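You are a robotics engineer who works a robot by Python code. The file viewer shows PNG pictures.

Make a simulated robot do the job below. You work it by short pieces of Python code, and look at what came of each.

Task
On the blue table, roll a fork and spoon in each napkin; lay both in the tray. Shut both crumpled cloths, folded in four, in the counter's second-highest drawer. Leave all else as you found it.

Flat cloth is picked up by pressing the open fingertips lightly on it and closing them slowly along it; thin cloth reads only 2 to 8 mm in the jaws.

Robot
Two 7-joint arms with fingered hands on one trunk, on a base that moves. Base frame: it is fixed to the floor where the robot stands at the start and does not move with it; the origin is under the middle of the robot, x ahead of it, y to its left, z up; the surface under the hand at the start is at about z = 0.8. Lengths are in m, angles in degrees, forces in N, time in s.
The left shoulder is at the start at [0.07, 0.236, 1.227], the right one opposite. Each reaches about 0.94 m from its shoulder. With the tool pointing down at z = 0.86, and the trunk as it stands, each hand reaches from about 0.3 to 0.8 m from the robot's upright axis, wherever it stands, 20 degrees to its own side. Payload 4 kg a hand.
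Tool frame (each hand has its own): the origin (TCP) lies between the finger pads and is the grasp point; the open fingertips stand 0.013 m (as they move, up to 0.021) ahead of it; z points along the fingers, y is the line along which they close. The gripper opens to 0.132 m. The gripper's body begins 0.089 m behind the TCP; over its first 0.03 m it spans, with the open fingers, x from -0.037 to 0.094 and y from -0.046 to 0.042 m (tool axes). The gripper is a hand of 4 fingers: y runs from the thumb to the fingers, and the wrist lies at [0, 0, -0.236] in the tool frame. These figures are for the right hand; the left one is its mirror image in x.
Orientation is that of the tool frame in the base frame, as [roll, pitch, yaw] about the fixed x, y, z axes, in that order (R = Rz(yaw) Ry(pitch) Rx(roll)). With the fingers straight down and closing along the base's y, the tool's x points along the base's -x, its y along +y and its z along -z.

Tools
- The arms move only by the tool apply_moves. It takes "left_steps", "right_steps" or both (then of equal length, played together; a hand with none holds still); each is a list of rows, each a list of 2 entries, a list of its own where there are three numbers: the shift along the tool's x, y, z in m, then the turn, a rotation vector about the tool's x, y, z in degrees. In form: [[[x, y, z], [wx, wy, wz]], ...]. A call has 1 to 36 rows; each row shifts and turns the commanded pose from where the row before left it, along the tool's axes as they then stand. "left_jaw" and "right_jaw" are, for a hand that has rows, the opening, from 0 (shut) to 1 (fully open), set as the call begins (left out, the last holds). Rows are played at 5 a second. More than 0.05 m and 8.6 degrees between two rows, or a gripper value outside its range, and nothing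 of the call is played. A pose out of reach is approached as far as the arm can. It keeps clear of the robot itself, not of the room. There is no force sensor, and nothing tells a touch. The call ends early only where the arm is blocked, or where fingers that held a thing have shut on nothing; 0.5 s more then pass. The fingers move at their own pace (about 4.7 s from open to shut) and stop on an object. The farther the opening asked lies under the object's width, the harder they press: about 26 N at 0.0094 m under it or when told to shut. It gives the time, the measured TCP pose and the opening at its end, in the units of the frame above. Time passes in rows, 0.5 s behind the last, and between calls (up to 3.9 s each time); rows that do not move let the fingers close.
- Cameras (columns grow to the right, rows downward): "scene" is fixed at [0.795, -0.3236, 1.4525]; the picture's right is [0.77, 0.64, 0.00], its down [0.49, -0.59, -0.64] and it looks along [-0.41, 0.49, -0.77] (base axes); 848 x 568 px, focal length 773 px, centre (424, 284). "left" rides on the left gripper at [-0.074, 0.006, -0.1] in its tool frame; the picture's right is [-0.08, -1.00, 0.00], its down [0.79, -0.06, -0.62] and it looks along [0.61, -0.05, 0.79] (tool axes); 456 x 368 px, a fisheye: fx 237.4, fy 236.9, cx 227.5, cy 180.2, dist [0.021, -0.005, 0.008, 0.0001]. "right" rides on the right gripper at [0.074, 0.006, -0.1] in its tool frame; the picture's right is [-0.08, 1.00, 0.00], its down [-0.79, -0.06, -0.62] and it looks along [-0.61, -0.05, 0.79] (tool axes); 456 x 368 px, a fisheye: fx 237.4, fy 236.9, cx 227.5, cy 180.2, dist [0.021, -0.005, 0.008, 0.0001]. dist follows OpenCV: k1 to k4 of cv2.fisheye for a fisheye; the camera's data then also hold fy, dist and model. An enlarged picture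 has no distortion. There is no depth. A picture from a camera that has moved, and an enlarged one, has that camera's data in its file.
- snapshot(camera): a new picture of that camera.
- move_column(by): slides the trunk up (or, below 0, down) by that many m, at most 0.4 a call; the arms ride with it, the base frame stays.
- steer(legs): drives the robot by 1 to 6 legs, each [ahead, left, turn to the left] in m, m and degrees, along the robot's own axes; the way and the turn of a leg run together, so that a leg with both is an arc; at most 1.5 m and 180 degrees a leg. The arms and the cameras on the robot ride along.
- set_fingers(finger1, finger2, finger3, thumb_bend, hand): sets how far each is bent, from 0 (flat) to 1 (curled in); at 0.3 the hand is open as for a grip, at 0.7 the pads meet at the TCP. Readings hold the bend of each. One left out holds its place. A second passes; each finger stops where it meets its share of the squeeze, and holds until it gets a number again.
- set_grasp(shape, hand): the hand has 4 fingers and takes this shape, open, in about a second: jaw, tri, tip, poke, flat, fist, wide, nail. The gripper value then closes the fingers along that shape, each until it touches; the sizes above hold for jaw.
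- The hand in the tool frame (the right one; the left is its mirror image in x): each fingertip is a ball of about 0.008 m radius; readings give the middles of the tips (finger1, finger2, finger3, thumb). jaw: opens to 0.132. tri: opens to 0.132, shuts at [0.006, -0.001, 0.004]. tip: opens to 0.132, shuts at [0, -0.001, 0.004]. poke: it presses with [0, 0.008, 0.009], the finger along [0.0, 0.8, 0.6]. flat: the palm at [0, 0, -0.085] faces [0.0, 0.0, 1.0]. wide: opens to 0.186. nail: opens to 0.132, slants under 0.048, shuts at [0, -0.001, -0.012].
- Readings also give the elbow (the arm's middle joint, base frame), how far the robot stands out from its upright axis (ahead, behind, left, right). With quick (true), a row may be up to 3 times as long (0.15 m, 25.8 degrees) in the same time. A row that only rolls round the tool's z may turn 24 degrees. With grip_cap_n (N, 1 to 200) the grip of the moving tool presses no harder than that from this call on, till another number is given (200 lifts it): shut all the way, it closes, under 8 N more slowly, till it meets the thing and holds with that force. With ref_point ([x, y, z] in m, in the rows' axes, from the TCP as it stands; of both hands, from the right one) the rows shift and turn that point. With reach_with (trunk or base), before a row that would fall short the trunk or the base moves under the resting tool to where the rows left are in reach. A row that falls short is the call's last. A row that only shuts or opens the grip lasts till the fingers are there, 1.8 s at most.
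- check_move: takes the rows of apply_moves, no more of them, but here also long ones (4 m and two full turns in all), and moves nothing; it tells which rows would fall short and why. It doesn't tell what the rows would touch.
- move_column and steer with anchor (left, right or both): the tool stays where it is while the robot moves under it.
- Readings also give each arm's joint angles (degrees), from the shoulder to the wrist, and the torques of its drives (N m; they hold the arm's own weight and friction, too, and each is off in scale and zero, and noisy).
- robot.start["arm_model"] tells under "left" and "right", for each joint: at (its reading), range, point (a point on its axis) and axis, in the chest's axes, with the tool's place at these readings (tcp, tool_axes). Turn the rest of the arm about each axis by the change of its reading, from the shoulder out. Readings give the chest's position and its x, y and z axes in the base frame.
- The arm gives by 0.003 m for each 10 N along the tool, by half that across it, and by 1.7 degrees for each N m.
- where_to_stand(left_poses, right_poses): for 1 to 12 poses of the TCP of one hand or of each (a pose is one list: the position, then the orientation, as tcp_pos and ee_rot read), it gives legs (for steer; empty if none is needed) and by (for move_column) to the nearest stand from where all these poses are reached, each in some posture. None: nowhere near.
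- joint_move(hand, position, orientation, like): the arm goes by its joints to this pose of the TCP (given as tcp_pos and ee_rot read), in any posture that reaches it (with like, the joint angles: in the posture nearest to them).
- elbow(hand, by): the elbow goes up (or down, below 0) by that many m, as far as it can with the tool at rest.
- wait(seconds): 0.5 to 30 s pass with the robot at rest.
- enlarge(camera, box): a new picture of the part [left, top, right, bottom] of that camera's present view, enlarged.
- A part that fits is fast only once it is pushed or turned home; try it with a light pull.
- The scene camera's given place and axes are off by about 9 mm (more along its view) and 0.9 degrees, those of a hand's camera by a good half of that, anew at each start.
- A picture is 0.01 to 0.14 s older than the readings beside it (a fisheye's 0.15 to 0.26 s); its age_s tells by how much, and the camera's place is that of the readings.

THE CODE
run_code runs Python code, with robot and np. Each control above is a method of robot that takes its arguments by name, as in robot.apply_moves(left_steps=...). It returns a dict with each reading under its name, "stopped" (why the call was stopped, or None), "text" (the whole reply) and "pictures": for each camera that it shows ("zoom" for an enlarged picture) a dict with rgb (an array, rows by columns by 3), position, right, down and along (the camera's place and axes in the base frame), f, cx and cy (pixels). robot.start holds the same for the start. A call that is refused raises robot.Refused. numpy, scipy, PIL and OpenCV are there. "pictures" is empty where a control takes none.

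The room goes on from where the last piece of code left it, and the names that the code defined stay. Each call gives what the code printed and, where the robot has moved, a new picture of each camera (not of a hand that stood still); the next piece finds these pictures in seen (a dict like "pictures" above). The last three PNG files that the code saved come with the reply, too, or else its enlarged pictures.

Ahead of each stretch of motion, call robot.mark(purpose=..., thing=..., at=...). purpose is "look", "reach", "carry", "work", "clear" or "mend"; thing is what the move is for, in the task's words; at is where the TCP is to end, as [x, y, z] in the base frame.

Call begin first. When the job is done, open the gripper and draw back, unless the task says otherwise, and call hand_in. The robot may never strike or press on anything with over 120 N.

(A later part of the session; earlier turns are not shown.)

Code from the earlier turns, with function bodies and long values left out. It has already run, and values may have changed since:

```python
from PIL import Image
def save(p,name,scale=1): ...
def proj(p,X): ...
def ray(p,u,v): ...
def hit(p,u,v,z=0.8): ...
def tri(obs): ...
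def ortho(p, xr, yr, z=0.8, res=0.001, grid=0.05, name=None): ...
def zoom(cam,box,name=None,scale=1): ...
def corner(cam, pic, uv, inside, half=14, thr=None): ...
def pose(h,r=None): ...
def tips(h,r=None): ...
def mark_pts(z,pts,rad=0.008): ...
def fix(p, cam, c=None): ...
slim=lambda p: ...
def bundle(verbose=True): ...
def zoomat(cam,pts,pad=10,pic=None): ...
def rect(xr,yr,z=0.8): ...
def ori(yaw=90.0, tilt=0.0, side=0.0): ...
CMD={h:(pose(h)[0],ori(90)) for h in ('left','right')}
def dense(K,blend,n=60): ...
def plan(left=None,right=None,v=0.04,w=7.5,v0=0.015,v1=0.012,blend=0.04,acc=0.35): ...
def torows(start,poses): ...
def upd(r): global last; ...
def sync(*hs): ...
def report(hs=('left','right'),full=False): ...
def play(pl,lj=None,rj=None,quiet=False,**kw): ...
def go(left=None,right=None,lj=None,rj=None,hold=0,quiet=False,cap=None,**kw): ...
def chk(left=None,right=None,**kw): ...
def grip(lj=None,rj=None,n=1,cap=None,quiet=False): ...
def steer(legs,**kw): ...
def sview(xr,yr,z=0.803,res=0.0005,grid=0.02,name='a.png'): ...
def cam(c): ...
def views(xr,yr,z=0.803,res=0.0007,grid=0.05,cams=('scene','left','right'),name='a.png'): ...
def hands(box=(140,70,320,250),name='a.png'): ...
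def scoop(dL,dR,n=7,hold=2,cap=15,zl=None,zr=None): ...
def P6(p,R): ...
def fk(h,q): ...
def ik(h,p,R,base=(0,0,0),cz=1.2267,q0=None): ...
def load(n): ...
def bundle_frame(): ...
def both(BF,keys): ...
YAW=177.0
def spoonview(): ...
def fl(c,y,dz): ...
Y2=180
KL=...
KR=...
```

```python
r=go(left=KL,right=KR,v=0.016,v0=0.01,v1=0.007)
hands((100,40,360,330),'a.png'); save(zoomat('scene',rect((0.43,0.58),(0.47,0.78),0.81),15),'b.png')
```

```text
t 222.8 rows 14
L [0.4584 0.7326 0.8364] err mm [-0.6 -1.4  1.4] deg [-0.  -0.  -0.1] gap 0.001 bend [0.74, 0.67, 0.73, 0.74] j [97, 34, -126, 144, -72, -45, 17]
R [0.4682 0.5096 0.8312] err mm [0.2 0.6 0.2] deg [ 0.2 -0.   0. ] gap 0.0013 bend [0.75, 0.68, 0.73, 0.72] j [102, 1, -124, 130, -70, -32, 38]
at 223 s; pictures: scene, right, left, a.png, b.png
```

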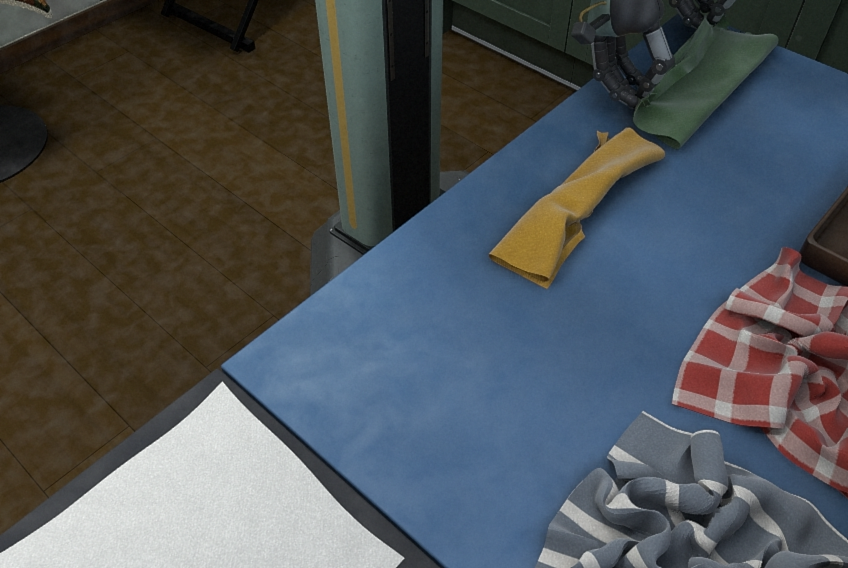

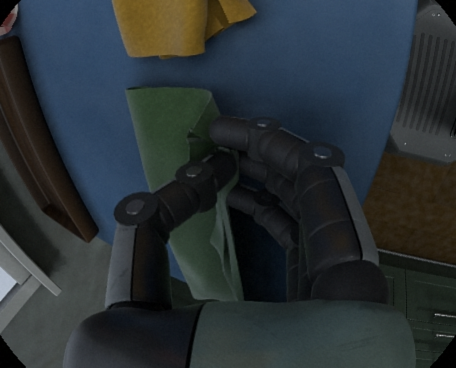

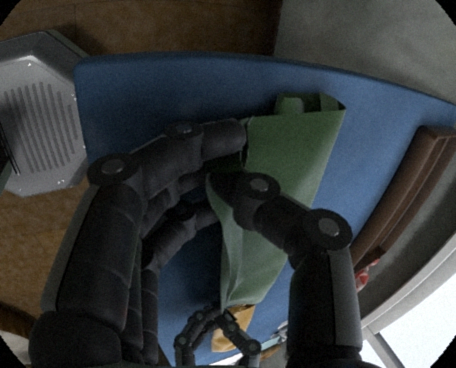

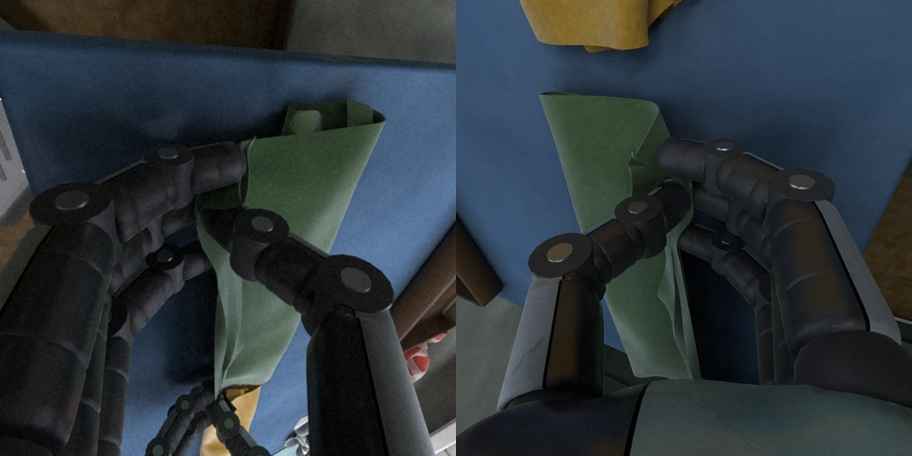

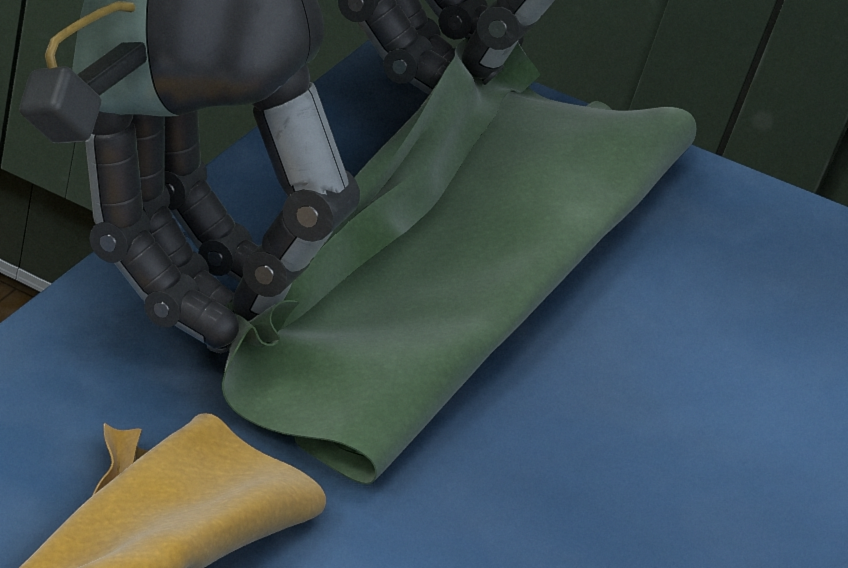

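```python
robot.mark(purpose='clear',thing='green napkin',at=[0.46,0.51,0.88])
grip(0.16,0.16,n=3,quiet=True)
robot.mark(purpose='reach',thing='green napkin roll',at=[0.525,0.585,0.82])
r=go(left=[([0.456,0.732,0.877],ori(180,15)),([0.52,0.697,0.875],ori(Y2,0))],right=[([0.462,0.512,0.875],ori(180,15)),([0.524,0.585,0.872],ori(Y2,0))],lj=0.5,rj=0.46,v=0.014,v0=0.008,v1=0.008)
views((0.40,0.62),(0.44,0.82),z=0.812,res=0.0007,grid=0.025); hands((100,0,360,330),'b.png')
```

```text
t 226.8 rows 10
L [0.519  0.6964 0.8765] err mm [-1.  -0.6  1.5] deg [ 0.  -0.2  0.1] gap 0.0655 bend [0.5, 0.5, 0.5, 0.5] j [103, 34, -113, 120, -71, 1, -5]
R [0.5242 0.5838 0.8712] err mm [ 0.2 -1.2 -0.8] deg [-0.  -0.  -0.1] gap 0.0595 bend [0.52, 0.52, 0.52, 0.52] j [103, 4, -114, 102, -65, 8, 8]
at 227 s; pictures: scene, right, left, a.png, b.png
```

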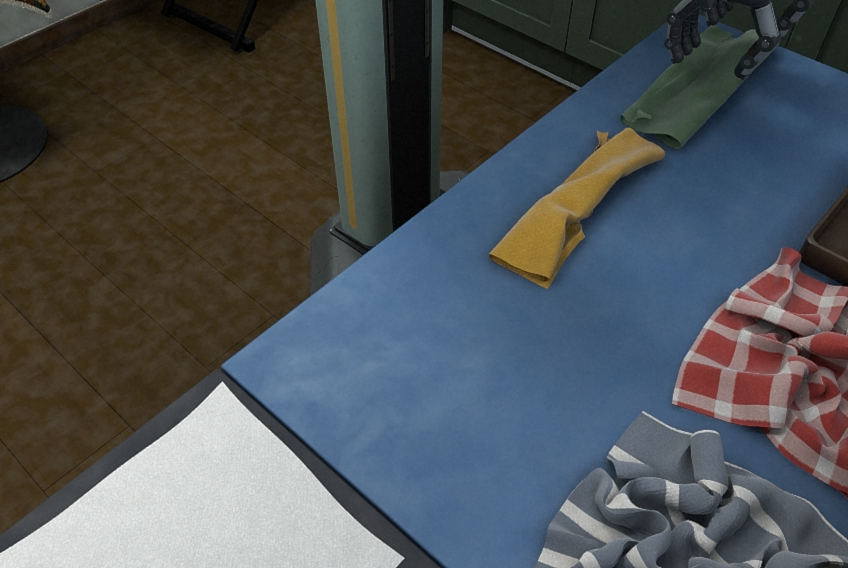

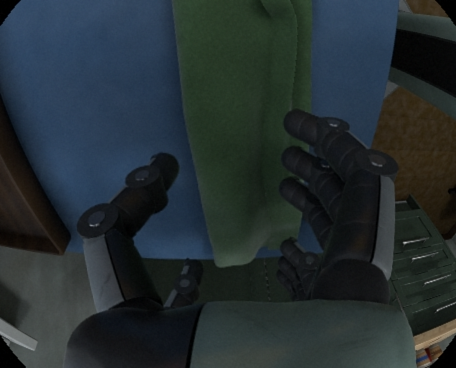

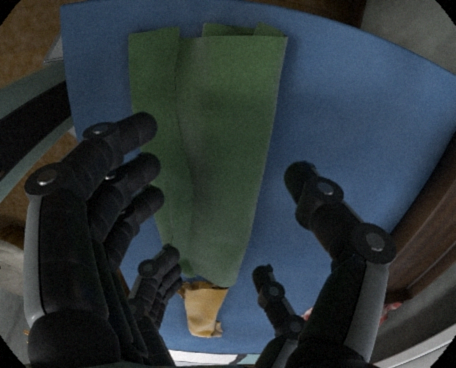

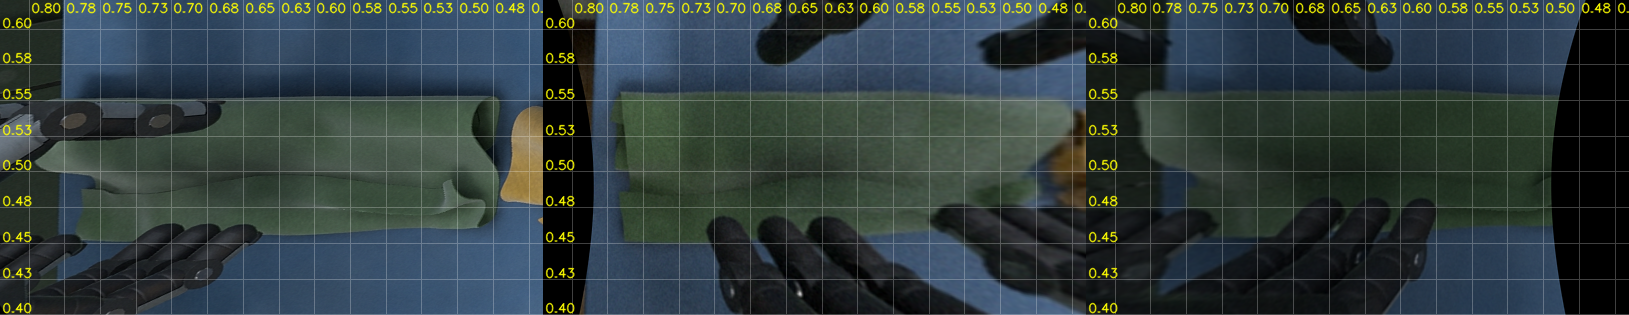

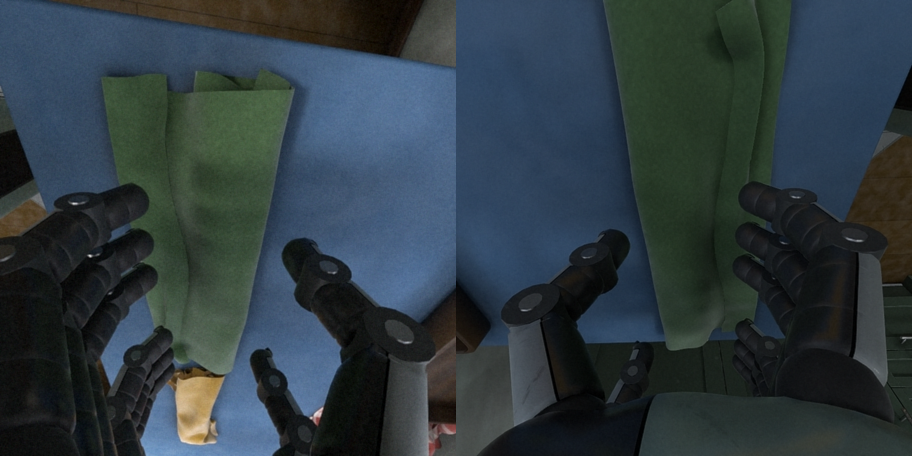

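```python
for bx in (0.08,0.10):
  for t in (-25,-35):
    for x,z in ((0.80,0.90),(0.885,0.845)):
      print(bx,t,x,ik('left',[x,0.53,z],ori(357.5,t),(bx,0.5565,0),q0=[100,0,-125,60,-45,0,145]),ik('right',[x,0.557,z],ori(-2.5,t),(bx,0.5565,0),q0=[100,0,-125,60,-45,0,155]))
for t in (-10,-18): print(t,ik('right',[0.82,0.557,0.84],ori(-2.5,t),(0.1,0.5565,0),q0=[100,0,-125,60,-45,0,155]))
print(ik('left',[0.66,0.58,0.93],ori(357.5,-15),(0.08,0.5565,0),q0=[100,0,-125,60,-45,0,155]))
print(ori(357.5,-35).as_matrix())
```

```text
0.08 -25 0.8 (0.0, array([ 100,   -4, -121,   60,  -56,    2,  156])) (0.0, array([ 102,   -3, -124,   62,  -56,    2,  162]))
0.08 -25 0.885 (14.5, array([  85,  -20, -144,   17,  -43,   25,  151])) (10.8, array([  84,  -20, -144,   15,  -46,   26,  152]))
0.08 -35 0.8 (0.0, array([ 101,   -1, -122,   71,  -52,  -13,  162])) (0.0, array([ 102,    0, -125,   73,  -53,  -12,  168]))
0.08 -35 0.885 (0.0, array([  87,  -14, -130,   32,  -43,    2,  147])) (0.0, array([  88,  -12, -132,   35,  -44,    1,  154]))
0.1 -25 0.8 (0.0, array([ 101,   -2, -121,   66,  -56,   -1,  160])) (0.0, array([ 103,   -1, -123,   69,  -56,    0,  165]))
0.1 -25 0.885 (1.3, array([  86,  -20, -144,   21,  -44,   25,  153])) (0.0, array([  89,  -17, -144,   27,  -45,   22,  158]))
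0.1 -35 0.8 (0.0, array([ 102,    0, -122,   77,  -53,  -15,  165])) (0.0, array([ 101,    2, -121,   78,  -56,  -17,  169]))
0.1 -35 0.885 (0.0, array([  90,   -9, -127,   44,  -44,   -4,  150])) (0.0, array([  91,   -8, -130,   46,  -45,   -4,  157]))
-10 (0.0, array([  92,  -17, -144,   32,  -50,   36,  158]))
-18 (0.0, array([  94,   -8, -128,   47,  -54,   12,  156]))
(0.0, array([ 106,   12, -111,   94,  -68,    0,  169]))
[[ 0.0436  0.8184  0.573 ]
 [ 0.999  -0.0357 -0.025 ]
 [-0.      0.5736 -0.8192]]
at 227 s; pictures: none, as the robot has not moved
```

```python
robot.mark(purpose='reach',thing='green napkin roll',at=[0.533,0.648,0.822])
r=go(left=[([0.531,0.655,0.868],ori(Y2)),([0.532,0.648,0.8225],ori(Y2))],right=[([0.515,0.40,0.89],ori(Y2)),([0.505,0.305,0.885],ori(Y2))],lj=0.44,rj=0.46,v=0.03,v0=0.015,v1=0.006,blend=0.03)
report(('left',),True); hands((100,20,360,330),'b.png')
```

```text
t 230.4 rows 13
L [0.5314 0.6465 0.8231] err mm [-0.6 -1.5  0.6] deg [0.1 0.  0.1] gap 0.0575 bend [0.52, 0.53, 0.52, 0.53] j [96, 24, -115, 110, -67, -3, -5]
R [0.505  0.3021 0.8837] err mm [ 0.  -2.9 -1.3] deg [ 0.1 -0.  -0.1] gap 0.0595 bend [0.52, 0.52, 0.52, 0.52] j [114, 49, -126, 125, -66, 2, -18]
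L [0.5314 0.6465 0.8231] err mm [-0.6 -1.5  0.6] deg [0.1 0.  0.1] gap 0.0575 bend [0.52, 0.53, 0.52, 0.53] j [96, 24, -115, 110, -67, -3, -5]
   tips [[-0.0234, 0.0374, 0.0048], [0.0004, 0.0371, 0.0052], [0.0226, 0.0374, 0.0045], [0.0003, -0.0374, 0.0023]] tq [19.39, 0.28, 8.22, -0.62, -0.19, 0.09, -0.05]
at 230 s; pictures: scene, right, left, b.png
```

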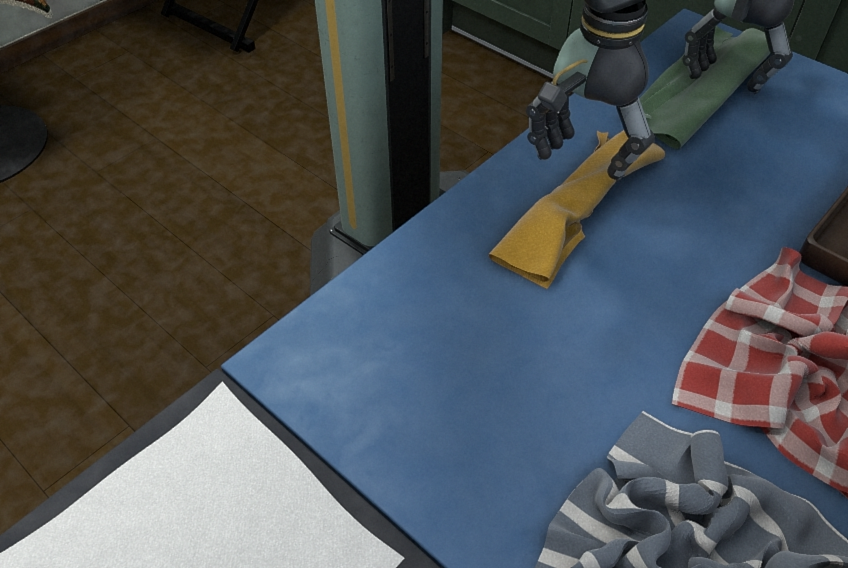

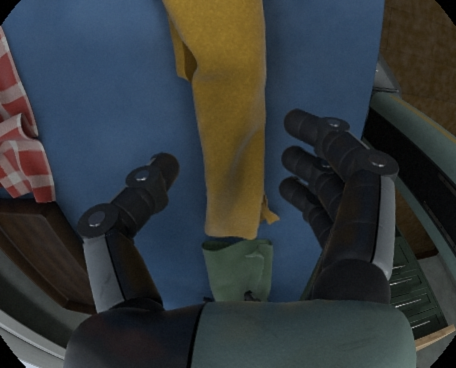

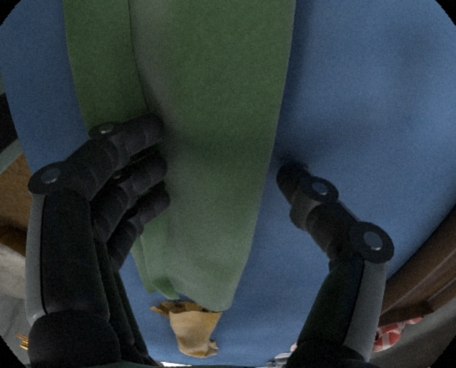

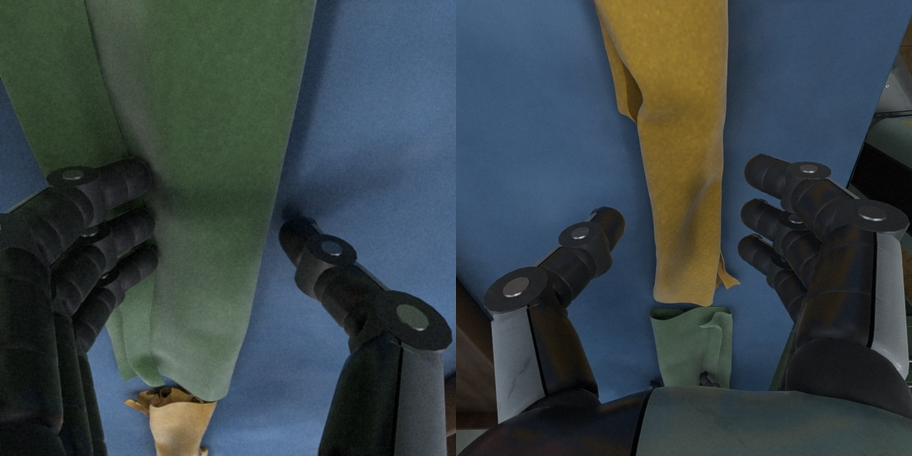

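```python
pl={'left':[(np.array([0.532,0.648,0.8208]),ori(Y2))]*11}
play(pl,lj=0.0,grip_cap_n=11); a=zoom('left',(100,0,360,330))['rgb']
robot.mark(purpose='carry',thing='green napkin roll',at=[0.88,0.53,0.845])
r=go(left=[([0.54,0.648,0.90],ori(Y2))],v=0.012,v0=0.005,v1=0.01)
Image.fromarray(np.hstack([a,zoom('left',(100,0,360,330))['rgb']])).save('a.png')
save(zoomat('right',rect((0.47,0.6),(0.48,0.6),0.86),25),'b.png',1.5)
```

```text
t 233.1 rows 11
L [0.5318 0.6468 0.8227] err mm [-0.2 -1.2  1.9] deg [-0.   0.   0.1] gap 0.0 bend [0.7, 0.71, 0.69, 0.69] j [96, 24, -115, 110, -67, -3, -5]
t 235.5 rows 8
L [0.5395 0.6472 0.901 ] err mm [-0.5 -0.8  1. ] deg [ 0.2 -0.1  0.2] gap 0.0 bend [0.7, 0.71, 0.7, 0.68] j [106, 25, -112, 114, -70, 7, -2]
at 236 s; pictures: scene, left, a.png, b.png
```

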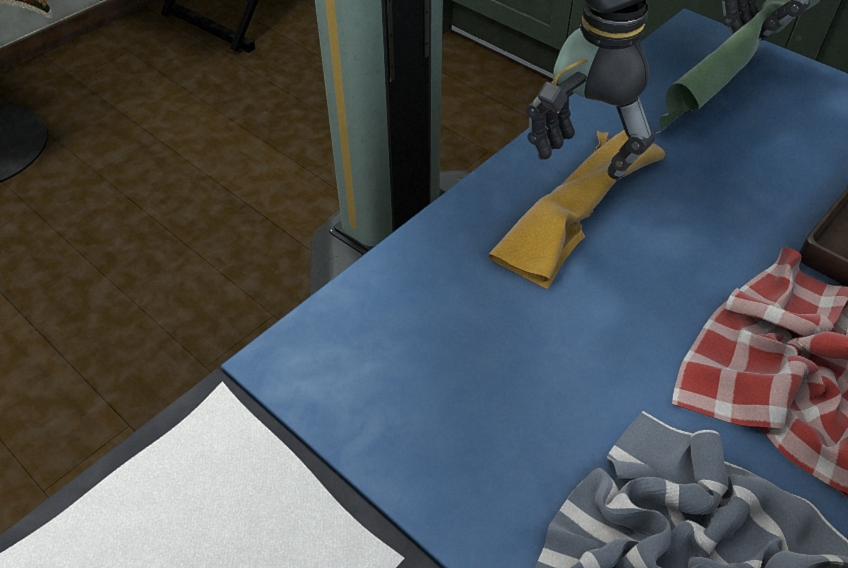

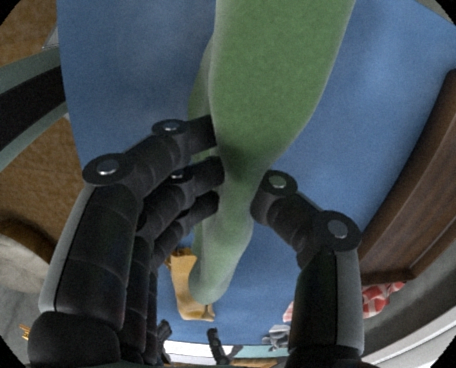

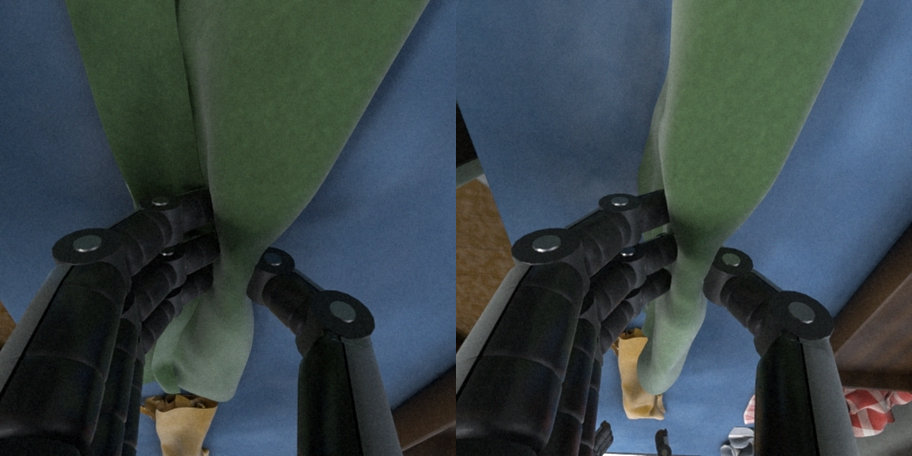

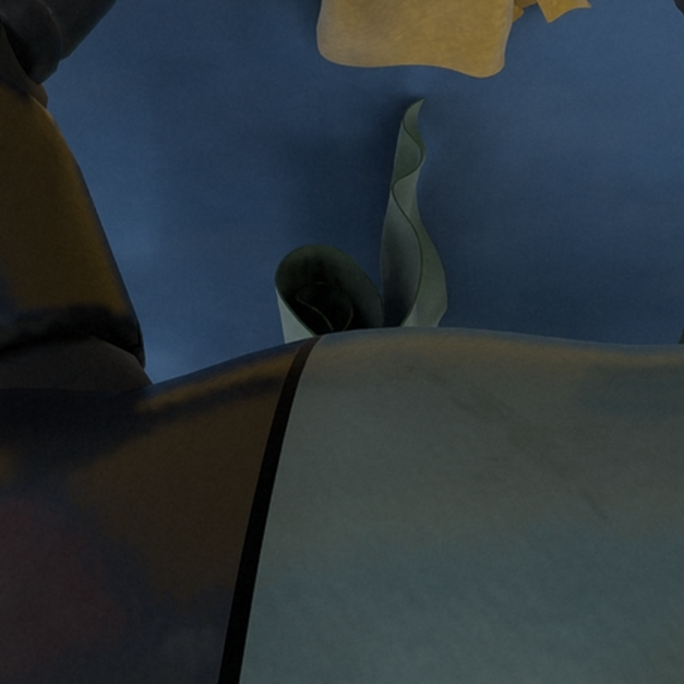

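```python
zs=fix(zoom('scene',(620,0,830,150)),'scene'); save(zs,'a.png')
zl=fix(zoom('left',(170,210,270,320)),'left'); save(zl,'b.png',1.3)
zr=fix(zoom('right',(190,225,290,315)),'right'); save(zr,'c.png',1.3)
```

```text
at 236 s; pictures: a.png, b.png, c.png
```

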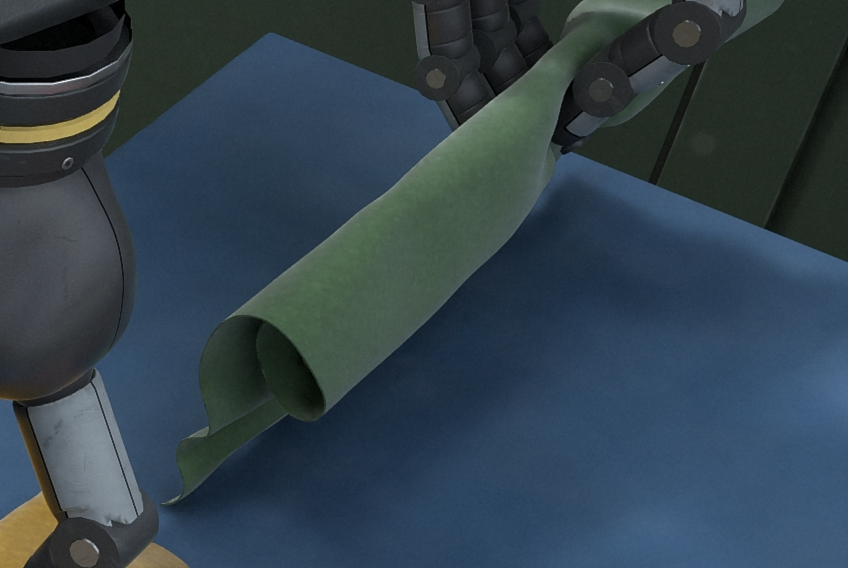

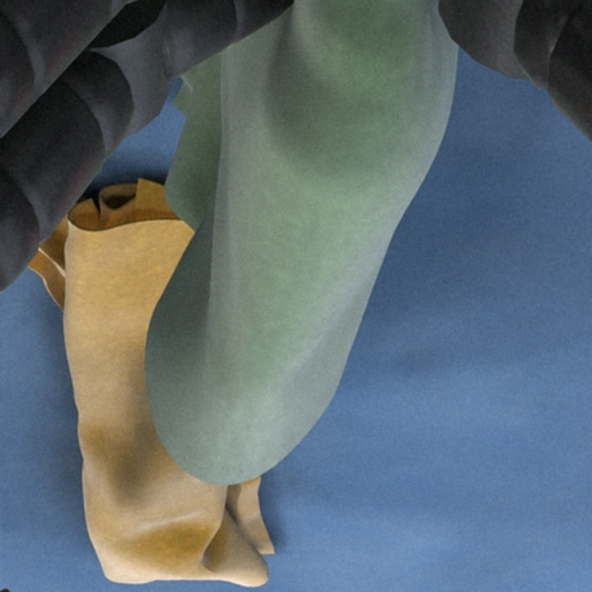

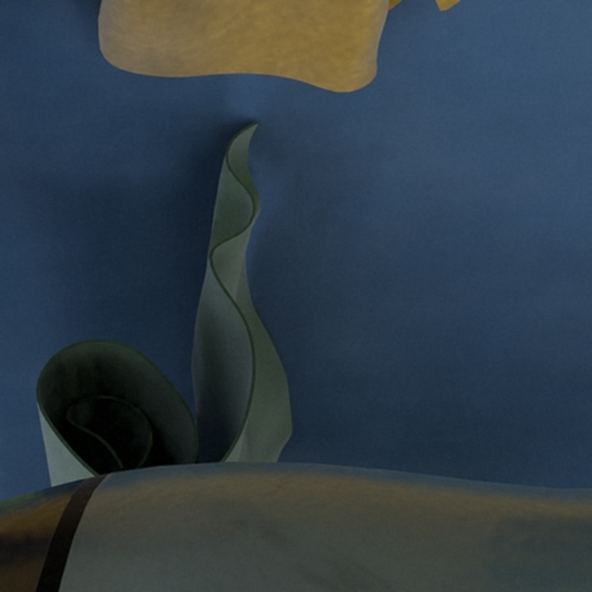

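```python
K=[([0.555,0.64,0.955],ori(200)),([0.62,0.60,0.96],ori(270,-6,3)),([0.70,0.555,0.95],ori(335,-18,5)),([0.755,0.535,0.925],ori(357.5,-26,5))]
chk(left=K+[([0.80,0.535,0.895],ori(357.5,-30,5)),([0.878,0.532,0.845],ori(357.5,-36,2))],v=0.03)
r=go(left=K,v=0.02,v0=0.008,v1=0.008,w=7.5)
zl=fix(zoom('left',(60,0,400,300)),'left'); save(zl,'b.png',1.5)
ortho(zl,(0.65,1.0),(0.33,0.8),z=0.84,res=0.0006,grid=0.025,name='a.png');
```

```text
30 rows: every row is in reach
left fingertips at the last pose, as now bent (base frame): [[0.886, 0.508, 0.844], [0.883, 0.531, 0.844], [0.887, 0.554, 0.845], [0.868, 0.532, 0.833]]
t 241.6 rows 26
L [0.7542 0.5334 0.9254] err mm [-0.8 -1.6  0.4] deg [ 0.  -0.1 -0.1] gap 0.0 bend [0.7, 0.71, 0.7, 0.69] j [97, 2, -104, 72, -74, -16, 159]
at 242 s; pictures: scene, left, b.png, a.png
```

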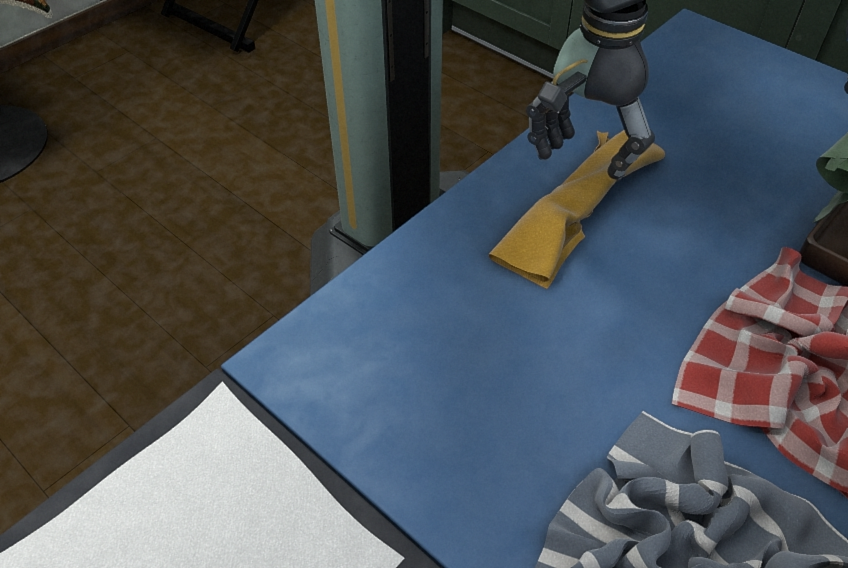

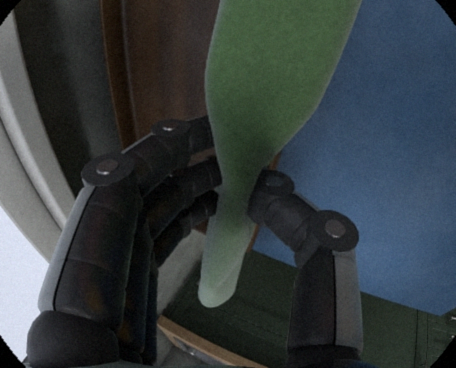

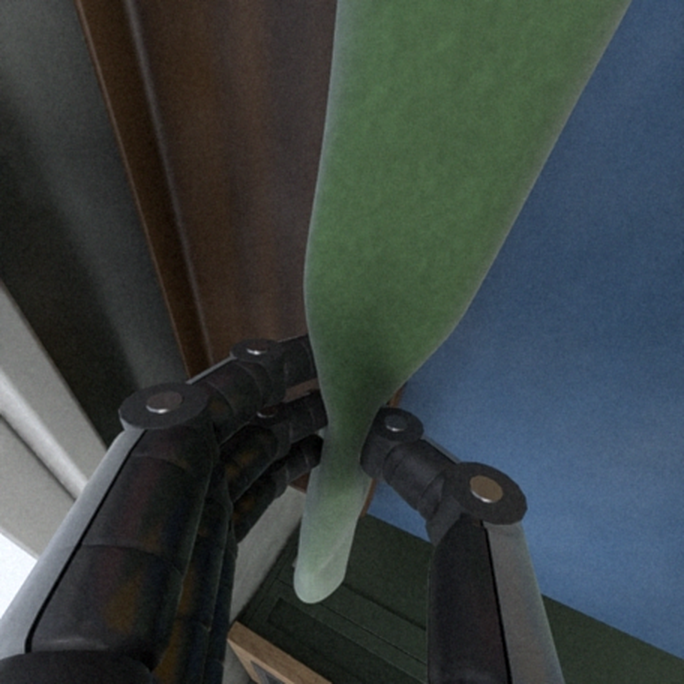

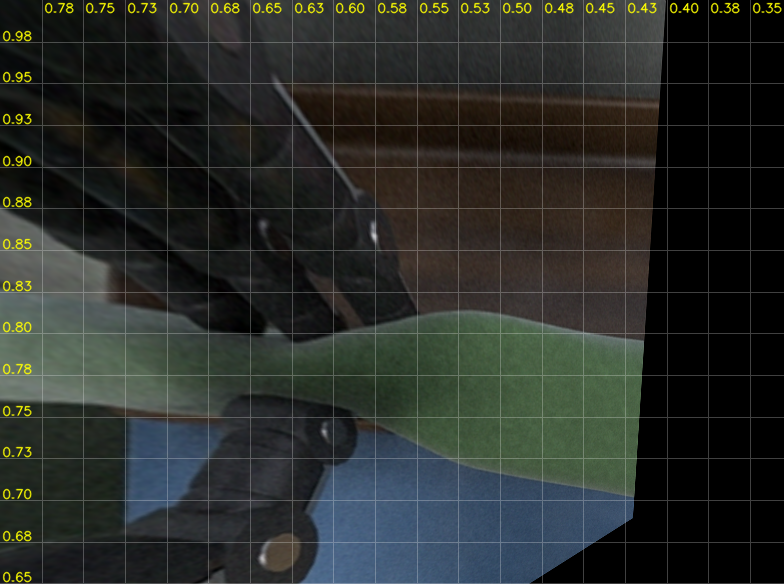

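```python
zs=fix(zoom('scene',(740,110,848,290)),'scene'); save(zs,'a.png')
Sx=cam('scene')
for uv in ((822,162),(815,220)):
    rr=ray(Sx,*uv); print(uv,[Sx['position']+rr*(y-Sx['position'][1])/rr[1] for y in (0.40,0.42,0.44)])
Rr=cam('right'); zr=fix(zoom('right',(40,170,170,290)),'right'); save(zr,'b.png',1.5)
K=[([0.80,0.535,0.897],ori(357.5,-30,5)),([0.85,0.534,0.862],ori(357.5,-34,4)),([0.892,0.532,0.843],ori(357.5,-37,2))]
chk(left=K,v=0.012)
```

```text
(822, 162) [array([0.7188, 0.4   , 0.9319]), array([0.7167, 0.42  , 0.9176]), array([0.7147, 0.44  , 0.9032])]
(815, 220) [array([0.7396, 0.4   , 0.8622]), array([0.7381, 0.42  , 0.8459]), array([0.7366, 0.44  , 0.8296])]
14 rows: every row is in reach
left fingertips at the last pose, as now bent (base frame): [[0.9, 0.508, 0.842], [0.898, 0.531, 0.842], [0.9, 0.554, 0.843], [0.884, 0.532, 0.832]]
at 242 s; pictures: scene, a.png, b.png
```

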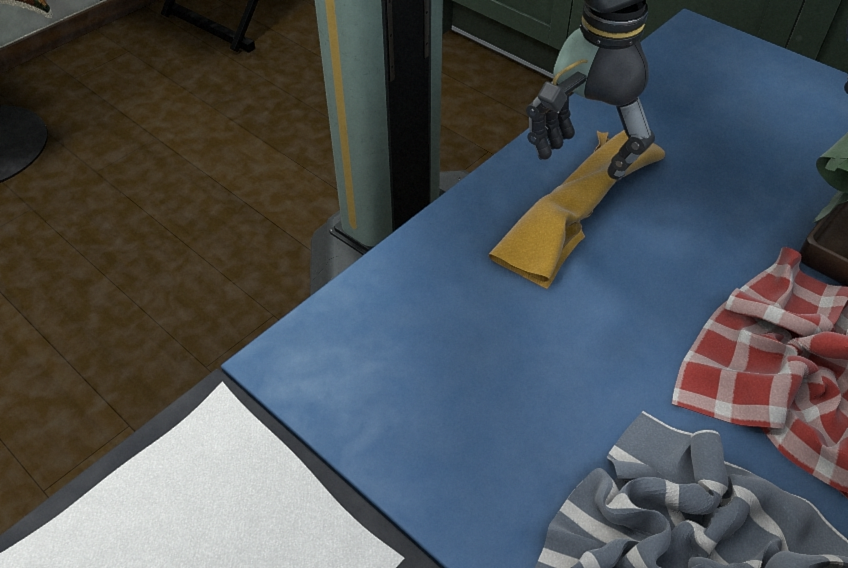

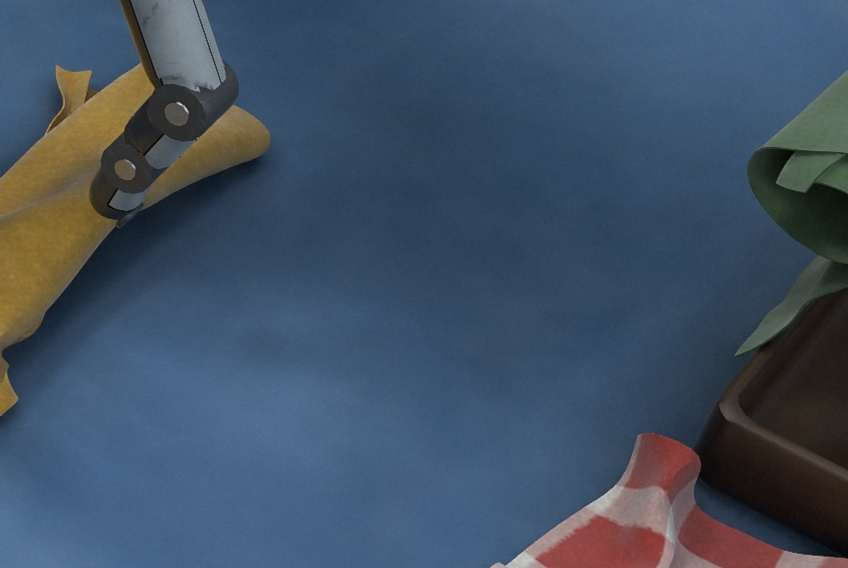

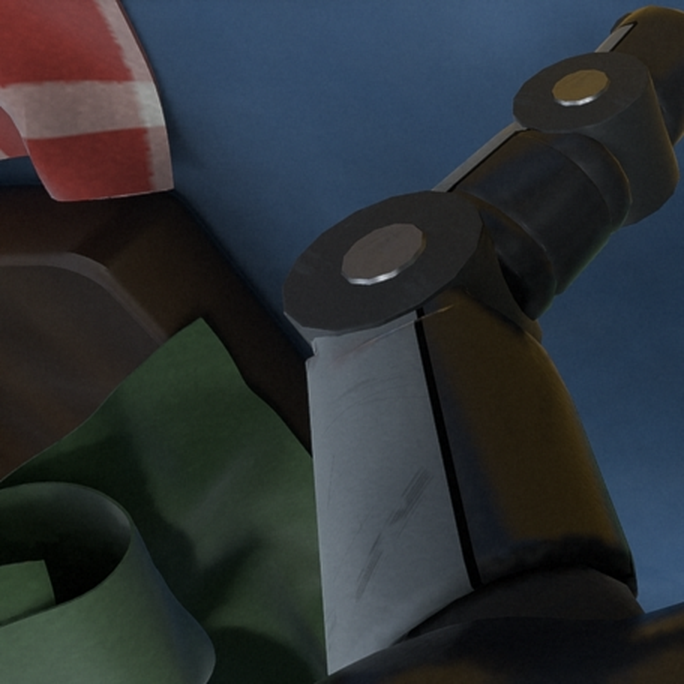

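```python
r=go(left=K,v=0.012,v0=0.008,v1=0.005)
report(('left',),True)
zl=fix(zoom('left',(60,0,400,330)),'left'); save(zl,'a.png',1.5)
zr=fix(zoom('right',(0,170,120,280)),'right'); save(zr,'b.png',1.5)
```

```text
t 245.8 rows 15
L [0.8923 0.5317 0.8435] err mm [ 0.3 -0.3  0.5] deg [ 0.2  0.  -0.1] gap 0.0 bend [0.7, 0.71, 0.7, 0.69] j [84, -10, -115, 32, -47, -12, 136]
L [0.8923 0.5317 0.8435] err mm [ 0.3 -0.3  0.5] deg [ 0.2  0.  -0.1] gap 0.0 bend [0.7, 0.71, 0.7, 0.69] j [84, -10, -115, 32, -47, -12, 136]
   tips [[-0.0234, 0.007, 0.0063], [-0.0004, 0.0037, 0.0051], [0.0236, 0.0061, 0.0053], [-0.0005, -0.0132, 0.0049]] tq [25.88, -1.38, 5.06, -2.7, 0.95, -0.63, -0.03]
at 246 s; pictures: scene, left, a.png, b.png
```

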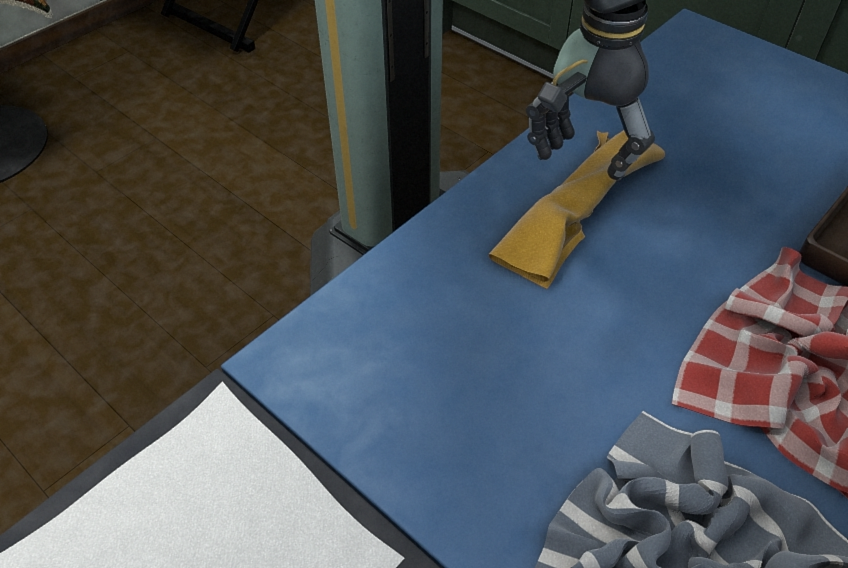

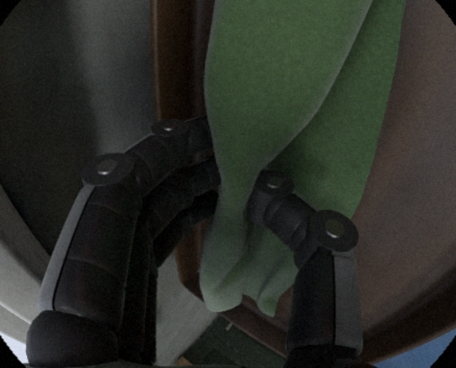

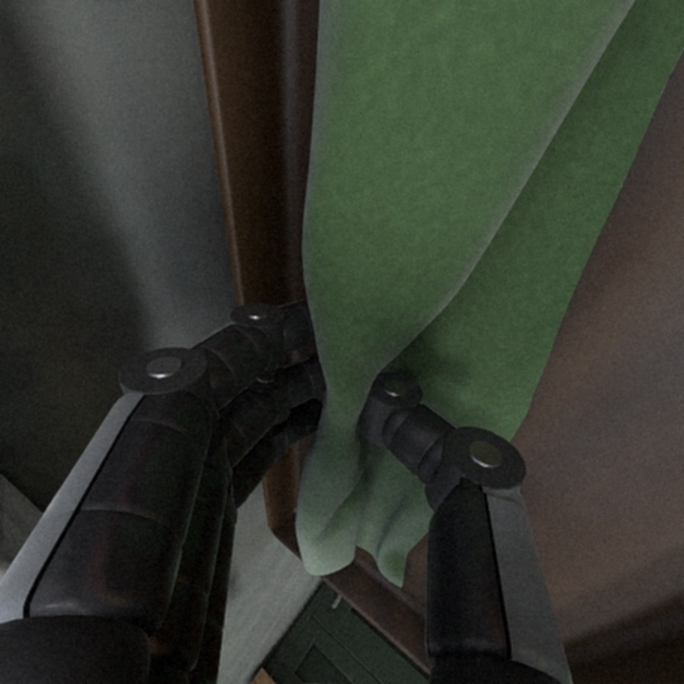

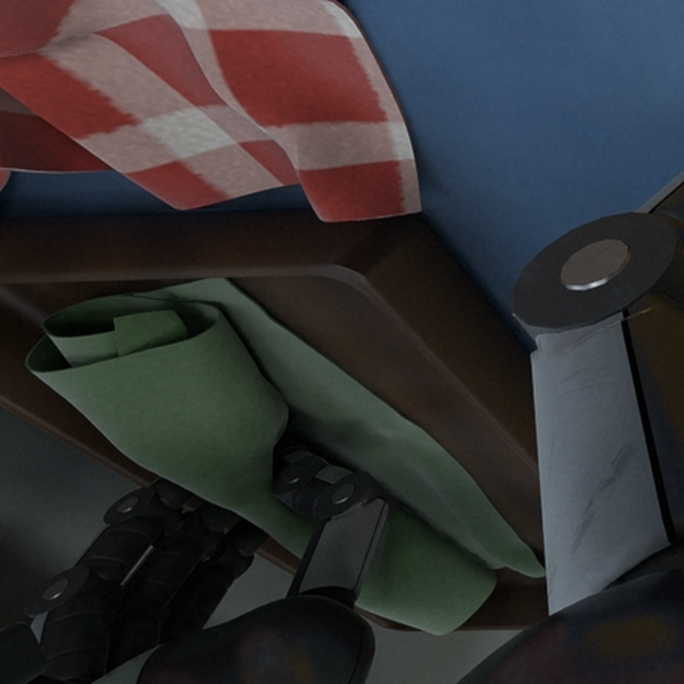

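```python
Image.fromarray(np.hstack([ortho(z,(0.72,0.97),(0.36,0.76),z=0.812,res=0.0006,grid=0.025) for z in (cam('left'),zr)])).save('a.png')
```

```text
at 246 s; pictures: a.png
```

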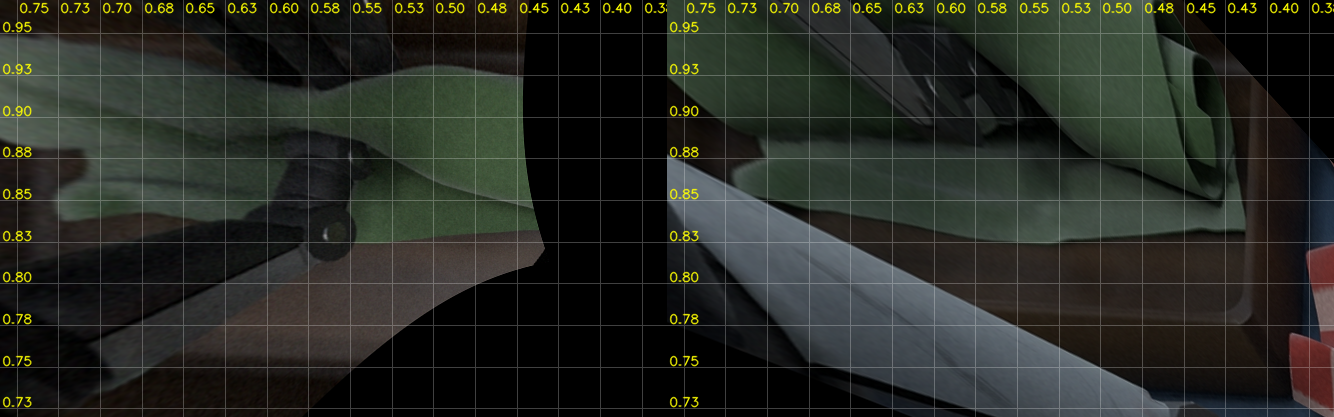

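```python
r=go(left=[([0.872,0.533,0.845],ori(357.5,-43,1))],v=0.006,v0=0.006,v1=0.005,w=2,quiet=True)
robot.mark(purpose='clear',thing='green napkin roll',at=[0.83,0.55,0.93])
pl={'left':[(CMD['left'][0]+np.array([-0.008,0,0.016])*min(1,(i+1)/8),ori(357.5,-43+8*min(1,(i+1)/8),0)) for i in range(8)]}
play(pl,lj=0.4,quiet=True)
r=go(left=[([0.83,0.54,0.93],ori(357.5,-25))],v=0.015,v0=0.007,v1=0.012)
zl=fix(zoom('left',(60,0,400,330)),'left'); zr=fix(zoom('right',(0,170,120,280)),'right')
Image.fromarray(np.hstack([zl['rgb'],zr['rgb']])).resize((1368,684)).save('b.png')
Image.fromarray(np.hstack([ortho(z,(0.72,0.97),(0.36,0.76),z=0.82,res=0.0006,grid=0.025) for z in (cam('left'),zr)])).save('a.png')
```

```text
t 251.2 rows 6
L [0.8284 0.5392 0.9306] err mm [-1.6 -0.8  0.6] deg [ 0.3 -0.  -0.2] gap 0.0528 bend [0.54, 0.54, 0.54, 0.54] j [97, -2, -108, 52, -65, -4, 143]
at 251 s; pictures: scene, left, b.png, a.png
```

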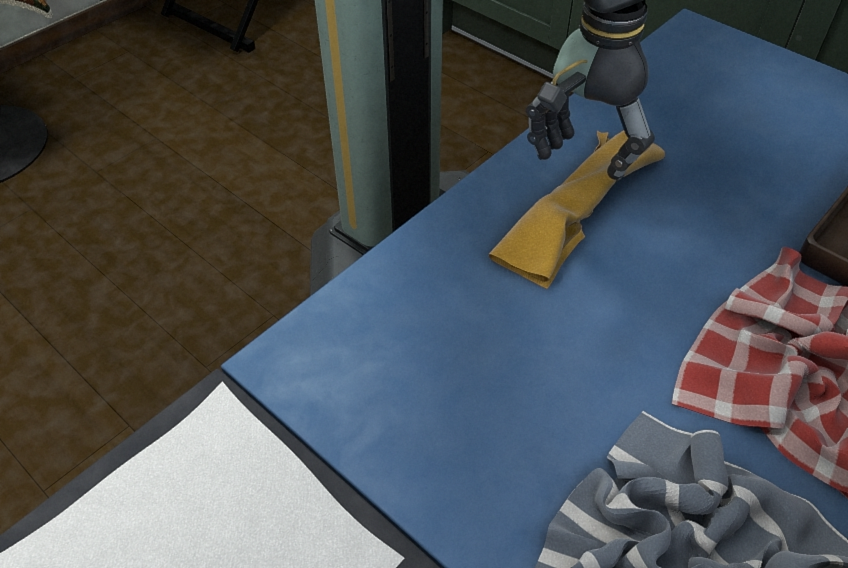

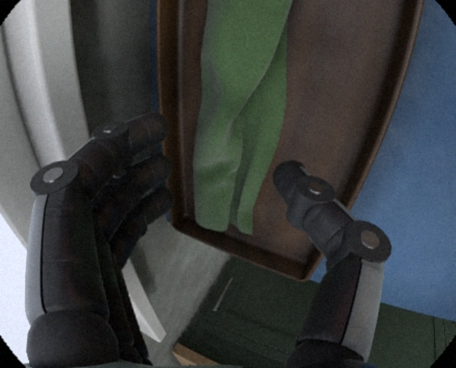

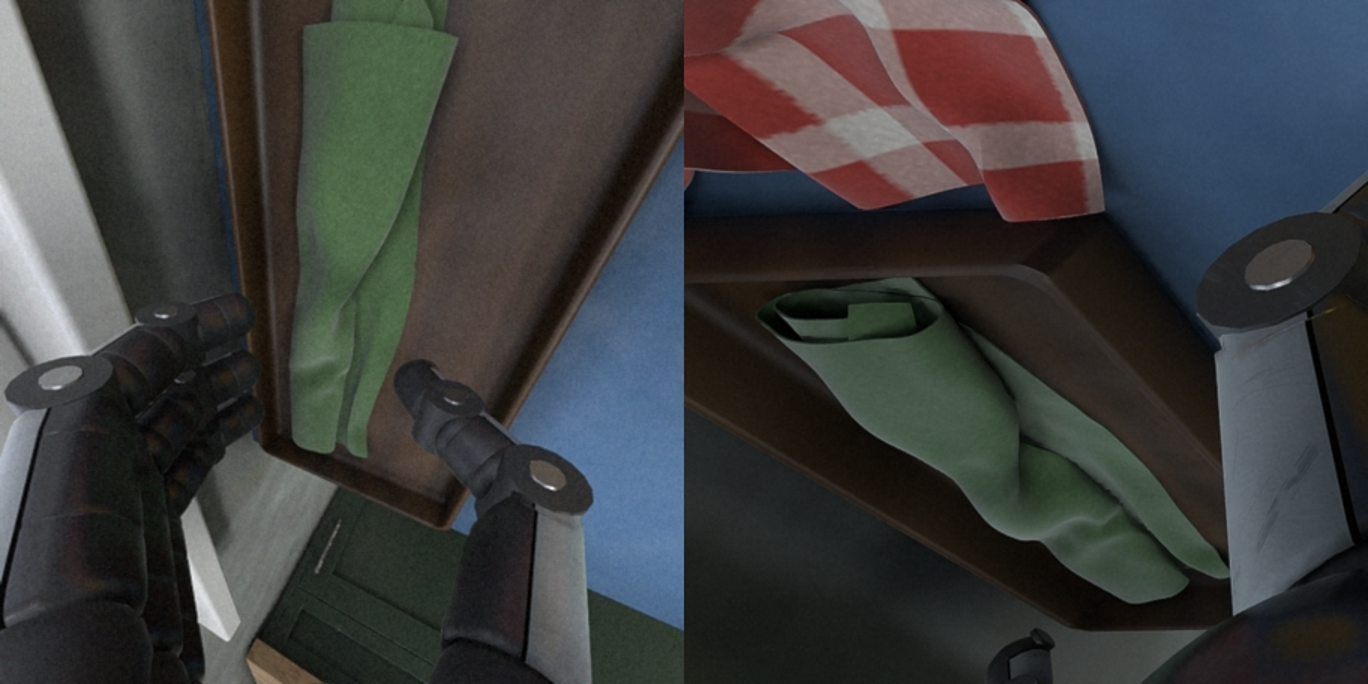

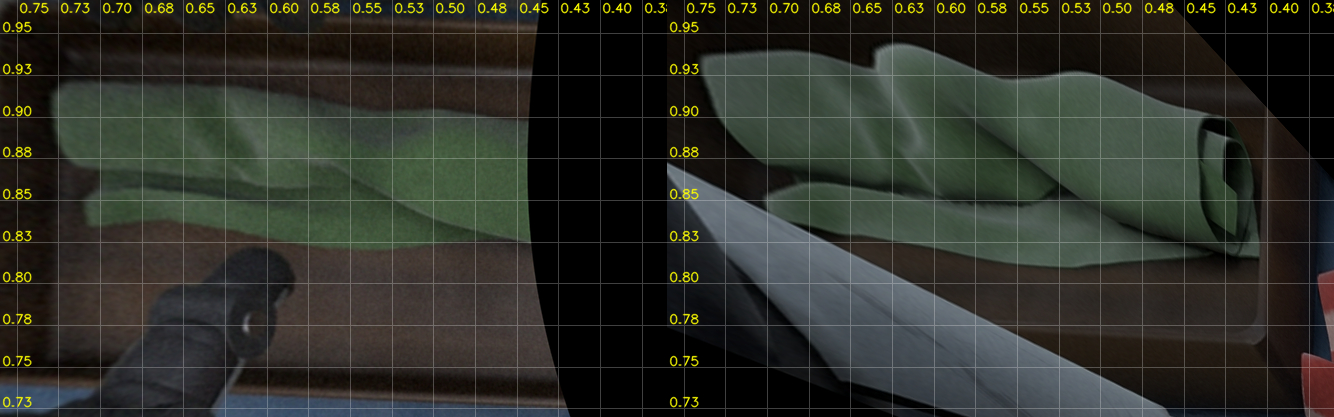

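```python
robot.mark(purpose='reach',thing='green napkin roll',at=[0.905,0.605,0.848])
K=[([0.80,0.58,0.935],ori(270,0,22)),([0.88,0.605,0.90],ori(177.5,34)),([0.907,0.605,0.872],ori(177.5,35))]
chk(left=K+[([0.907,0.605,0.848],ori(177.5,35)),([0.845,0.607,0.848],ori(177.5,30))])
r=go(left=K,lj=0.03,v=0.02,v0=0.01,v1=0.008,w=8.2,blend=0.03)
zl=fix(zoom('left',(60,0,400,330)),'left'); zr=fix(zoom('right',(0,170,120,280)),'right')
Image.fromarray(np.hstack([zl['rgb'],zr['rgb']])).resize((1368,684)).save('b.png')
```

```text
28 rows: every row is in reach
left fingertips at the last pose, as now bent (base frame): [[0.818, 0.631, 0.828], [0.817, 0.608, 0.828], [0.817, 0.585, 0.827], [0.877, 0.605, 0.863]]
t 256.7 rows 25
L [0.9063 0.6035 0.8683] err mm [-0.7 -1.5 -3.7] deg [ 0.2 -0.4 -0.4] gap 0.0029 bend [0.69, 0.69, 0.69, 0.69] j [92, 1, -122, 46, -43, -4, -40]
at 257 s; pictures: scene, left, b.png
```

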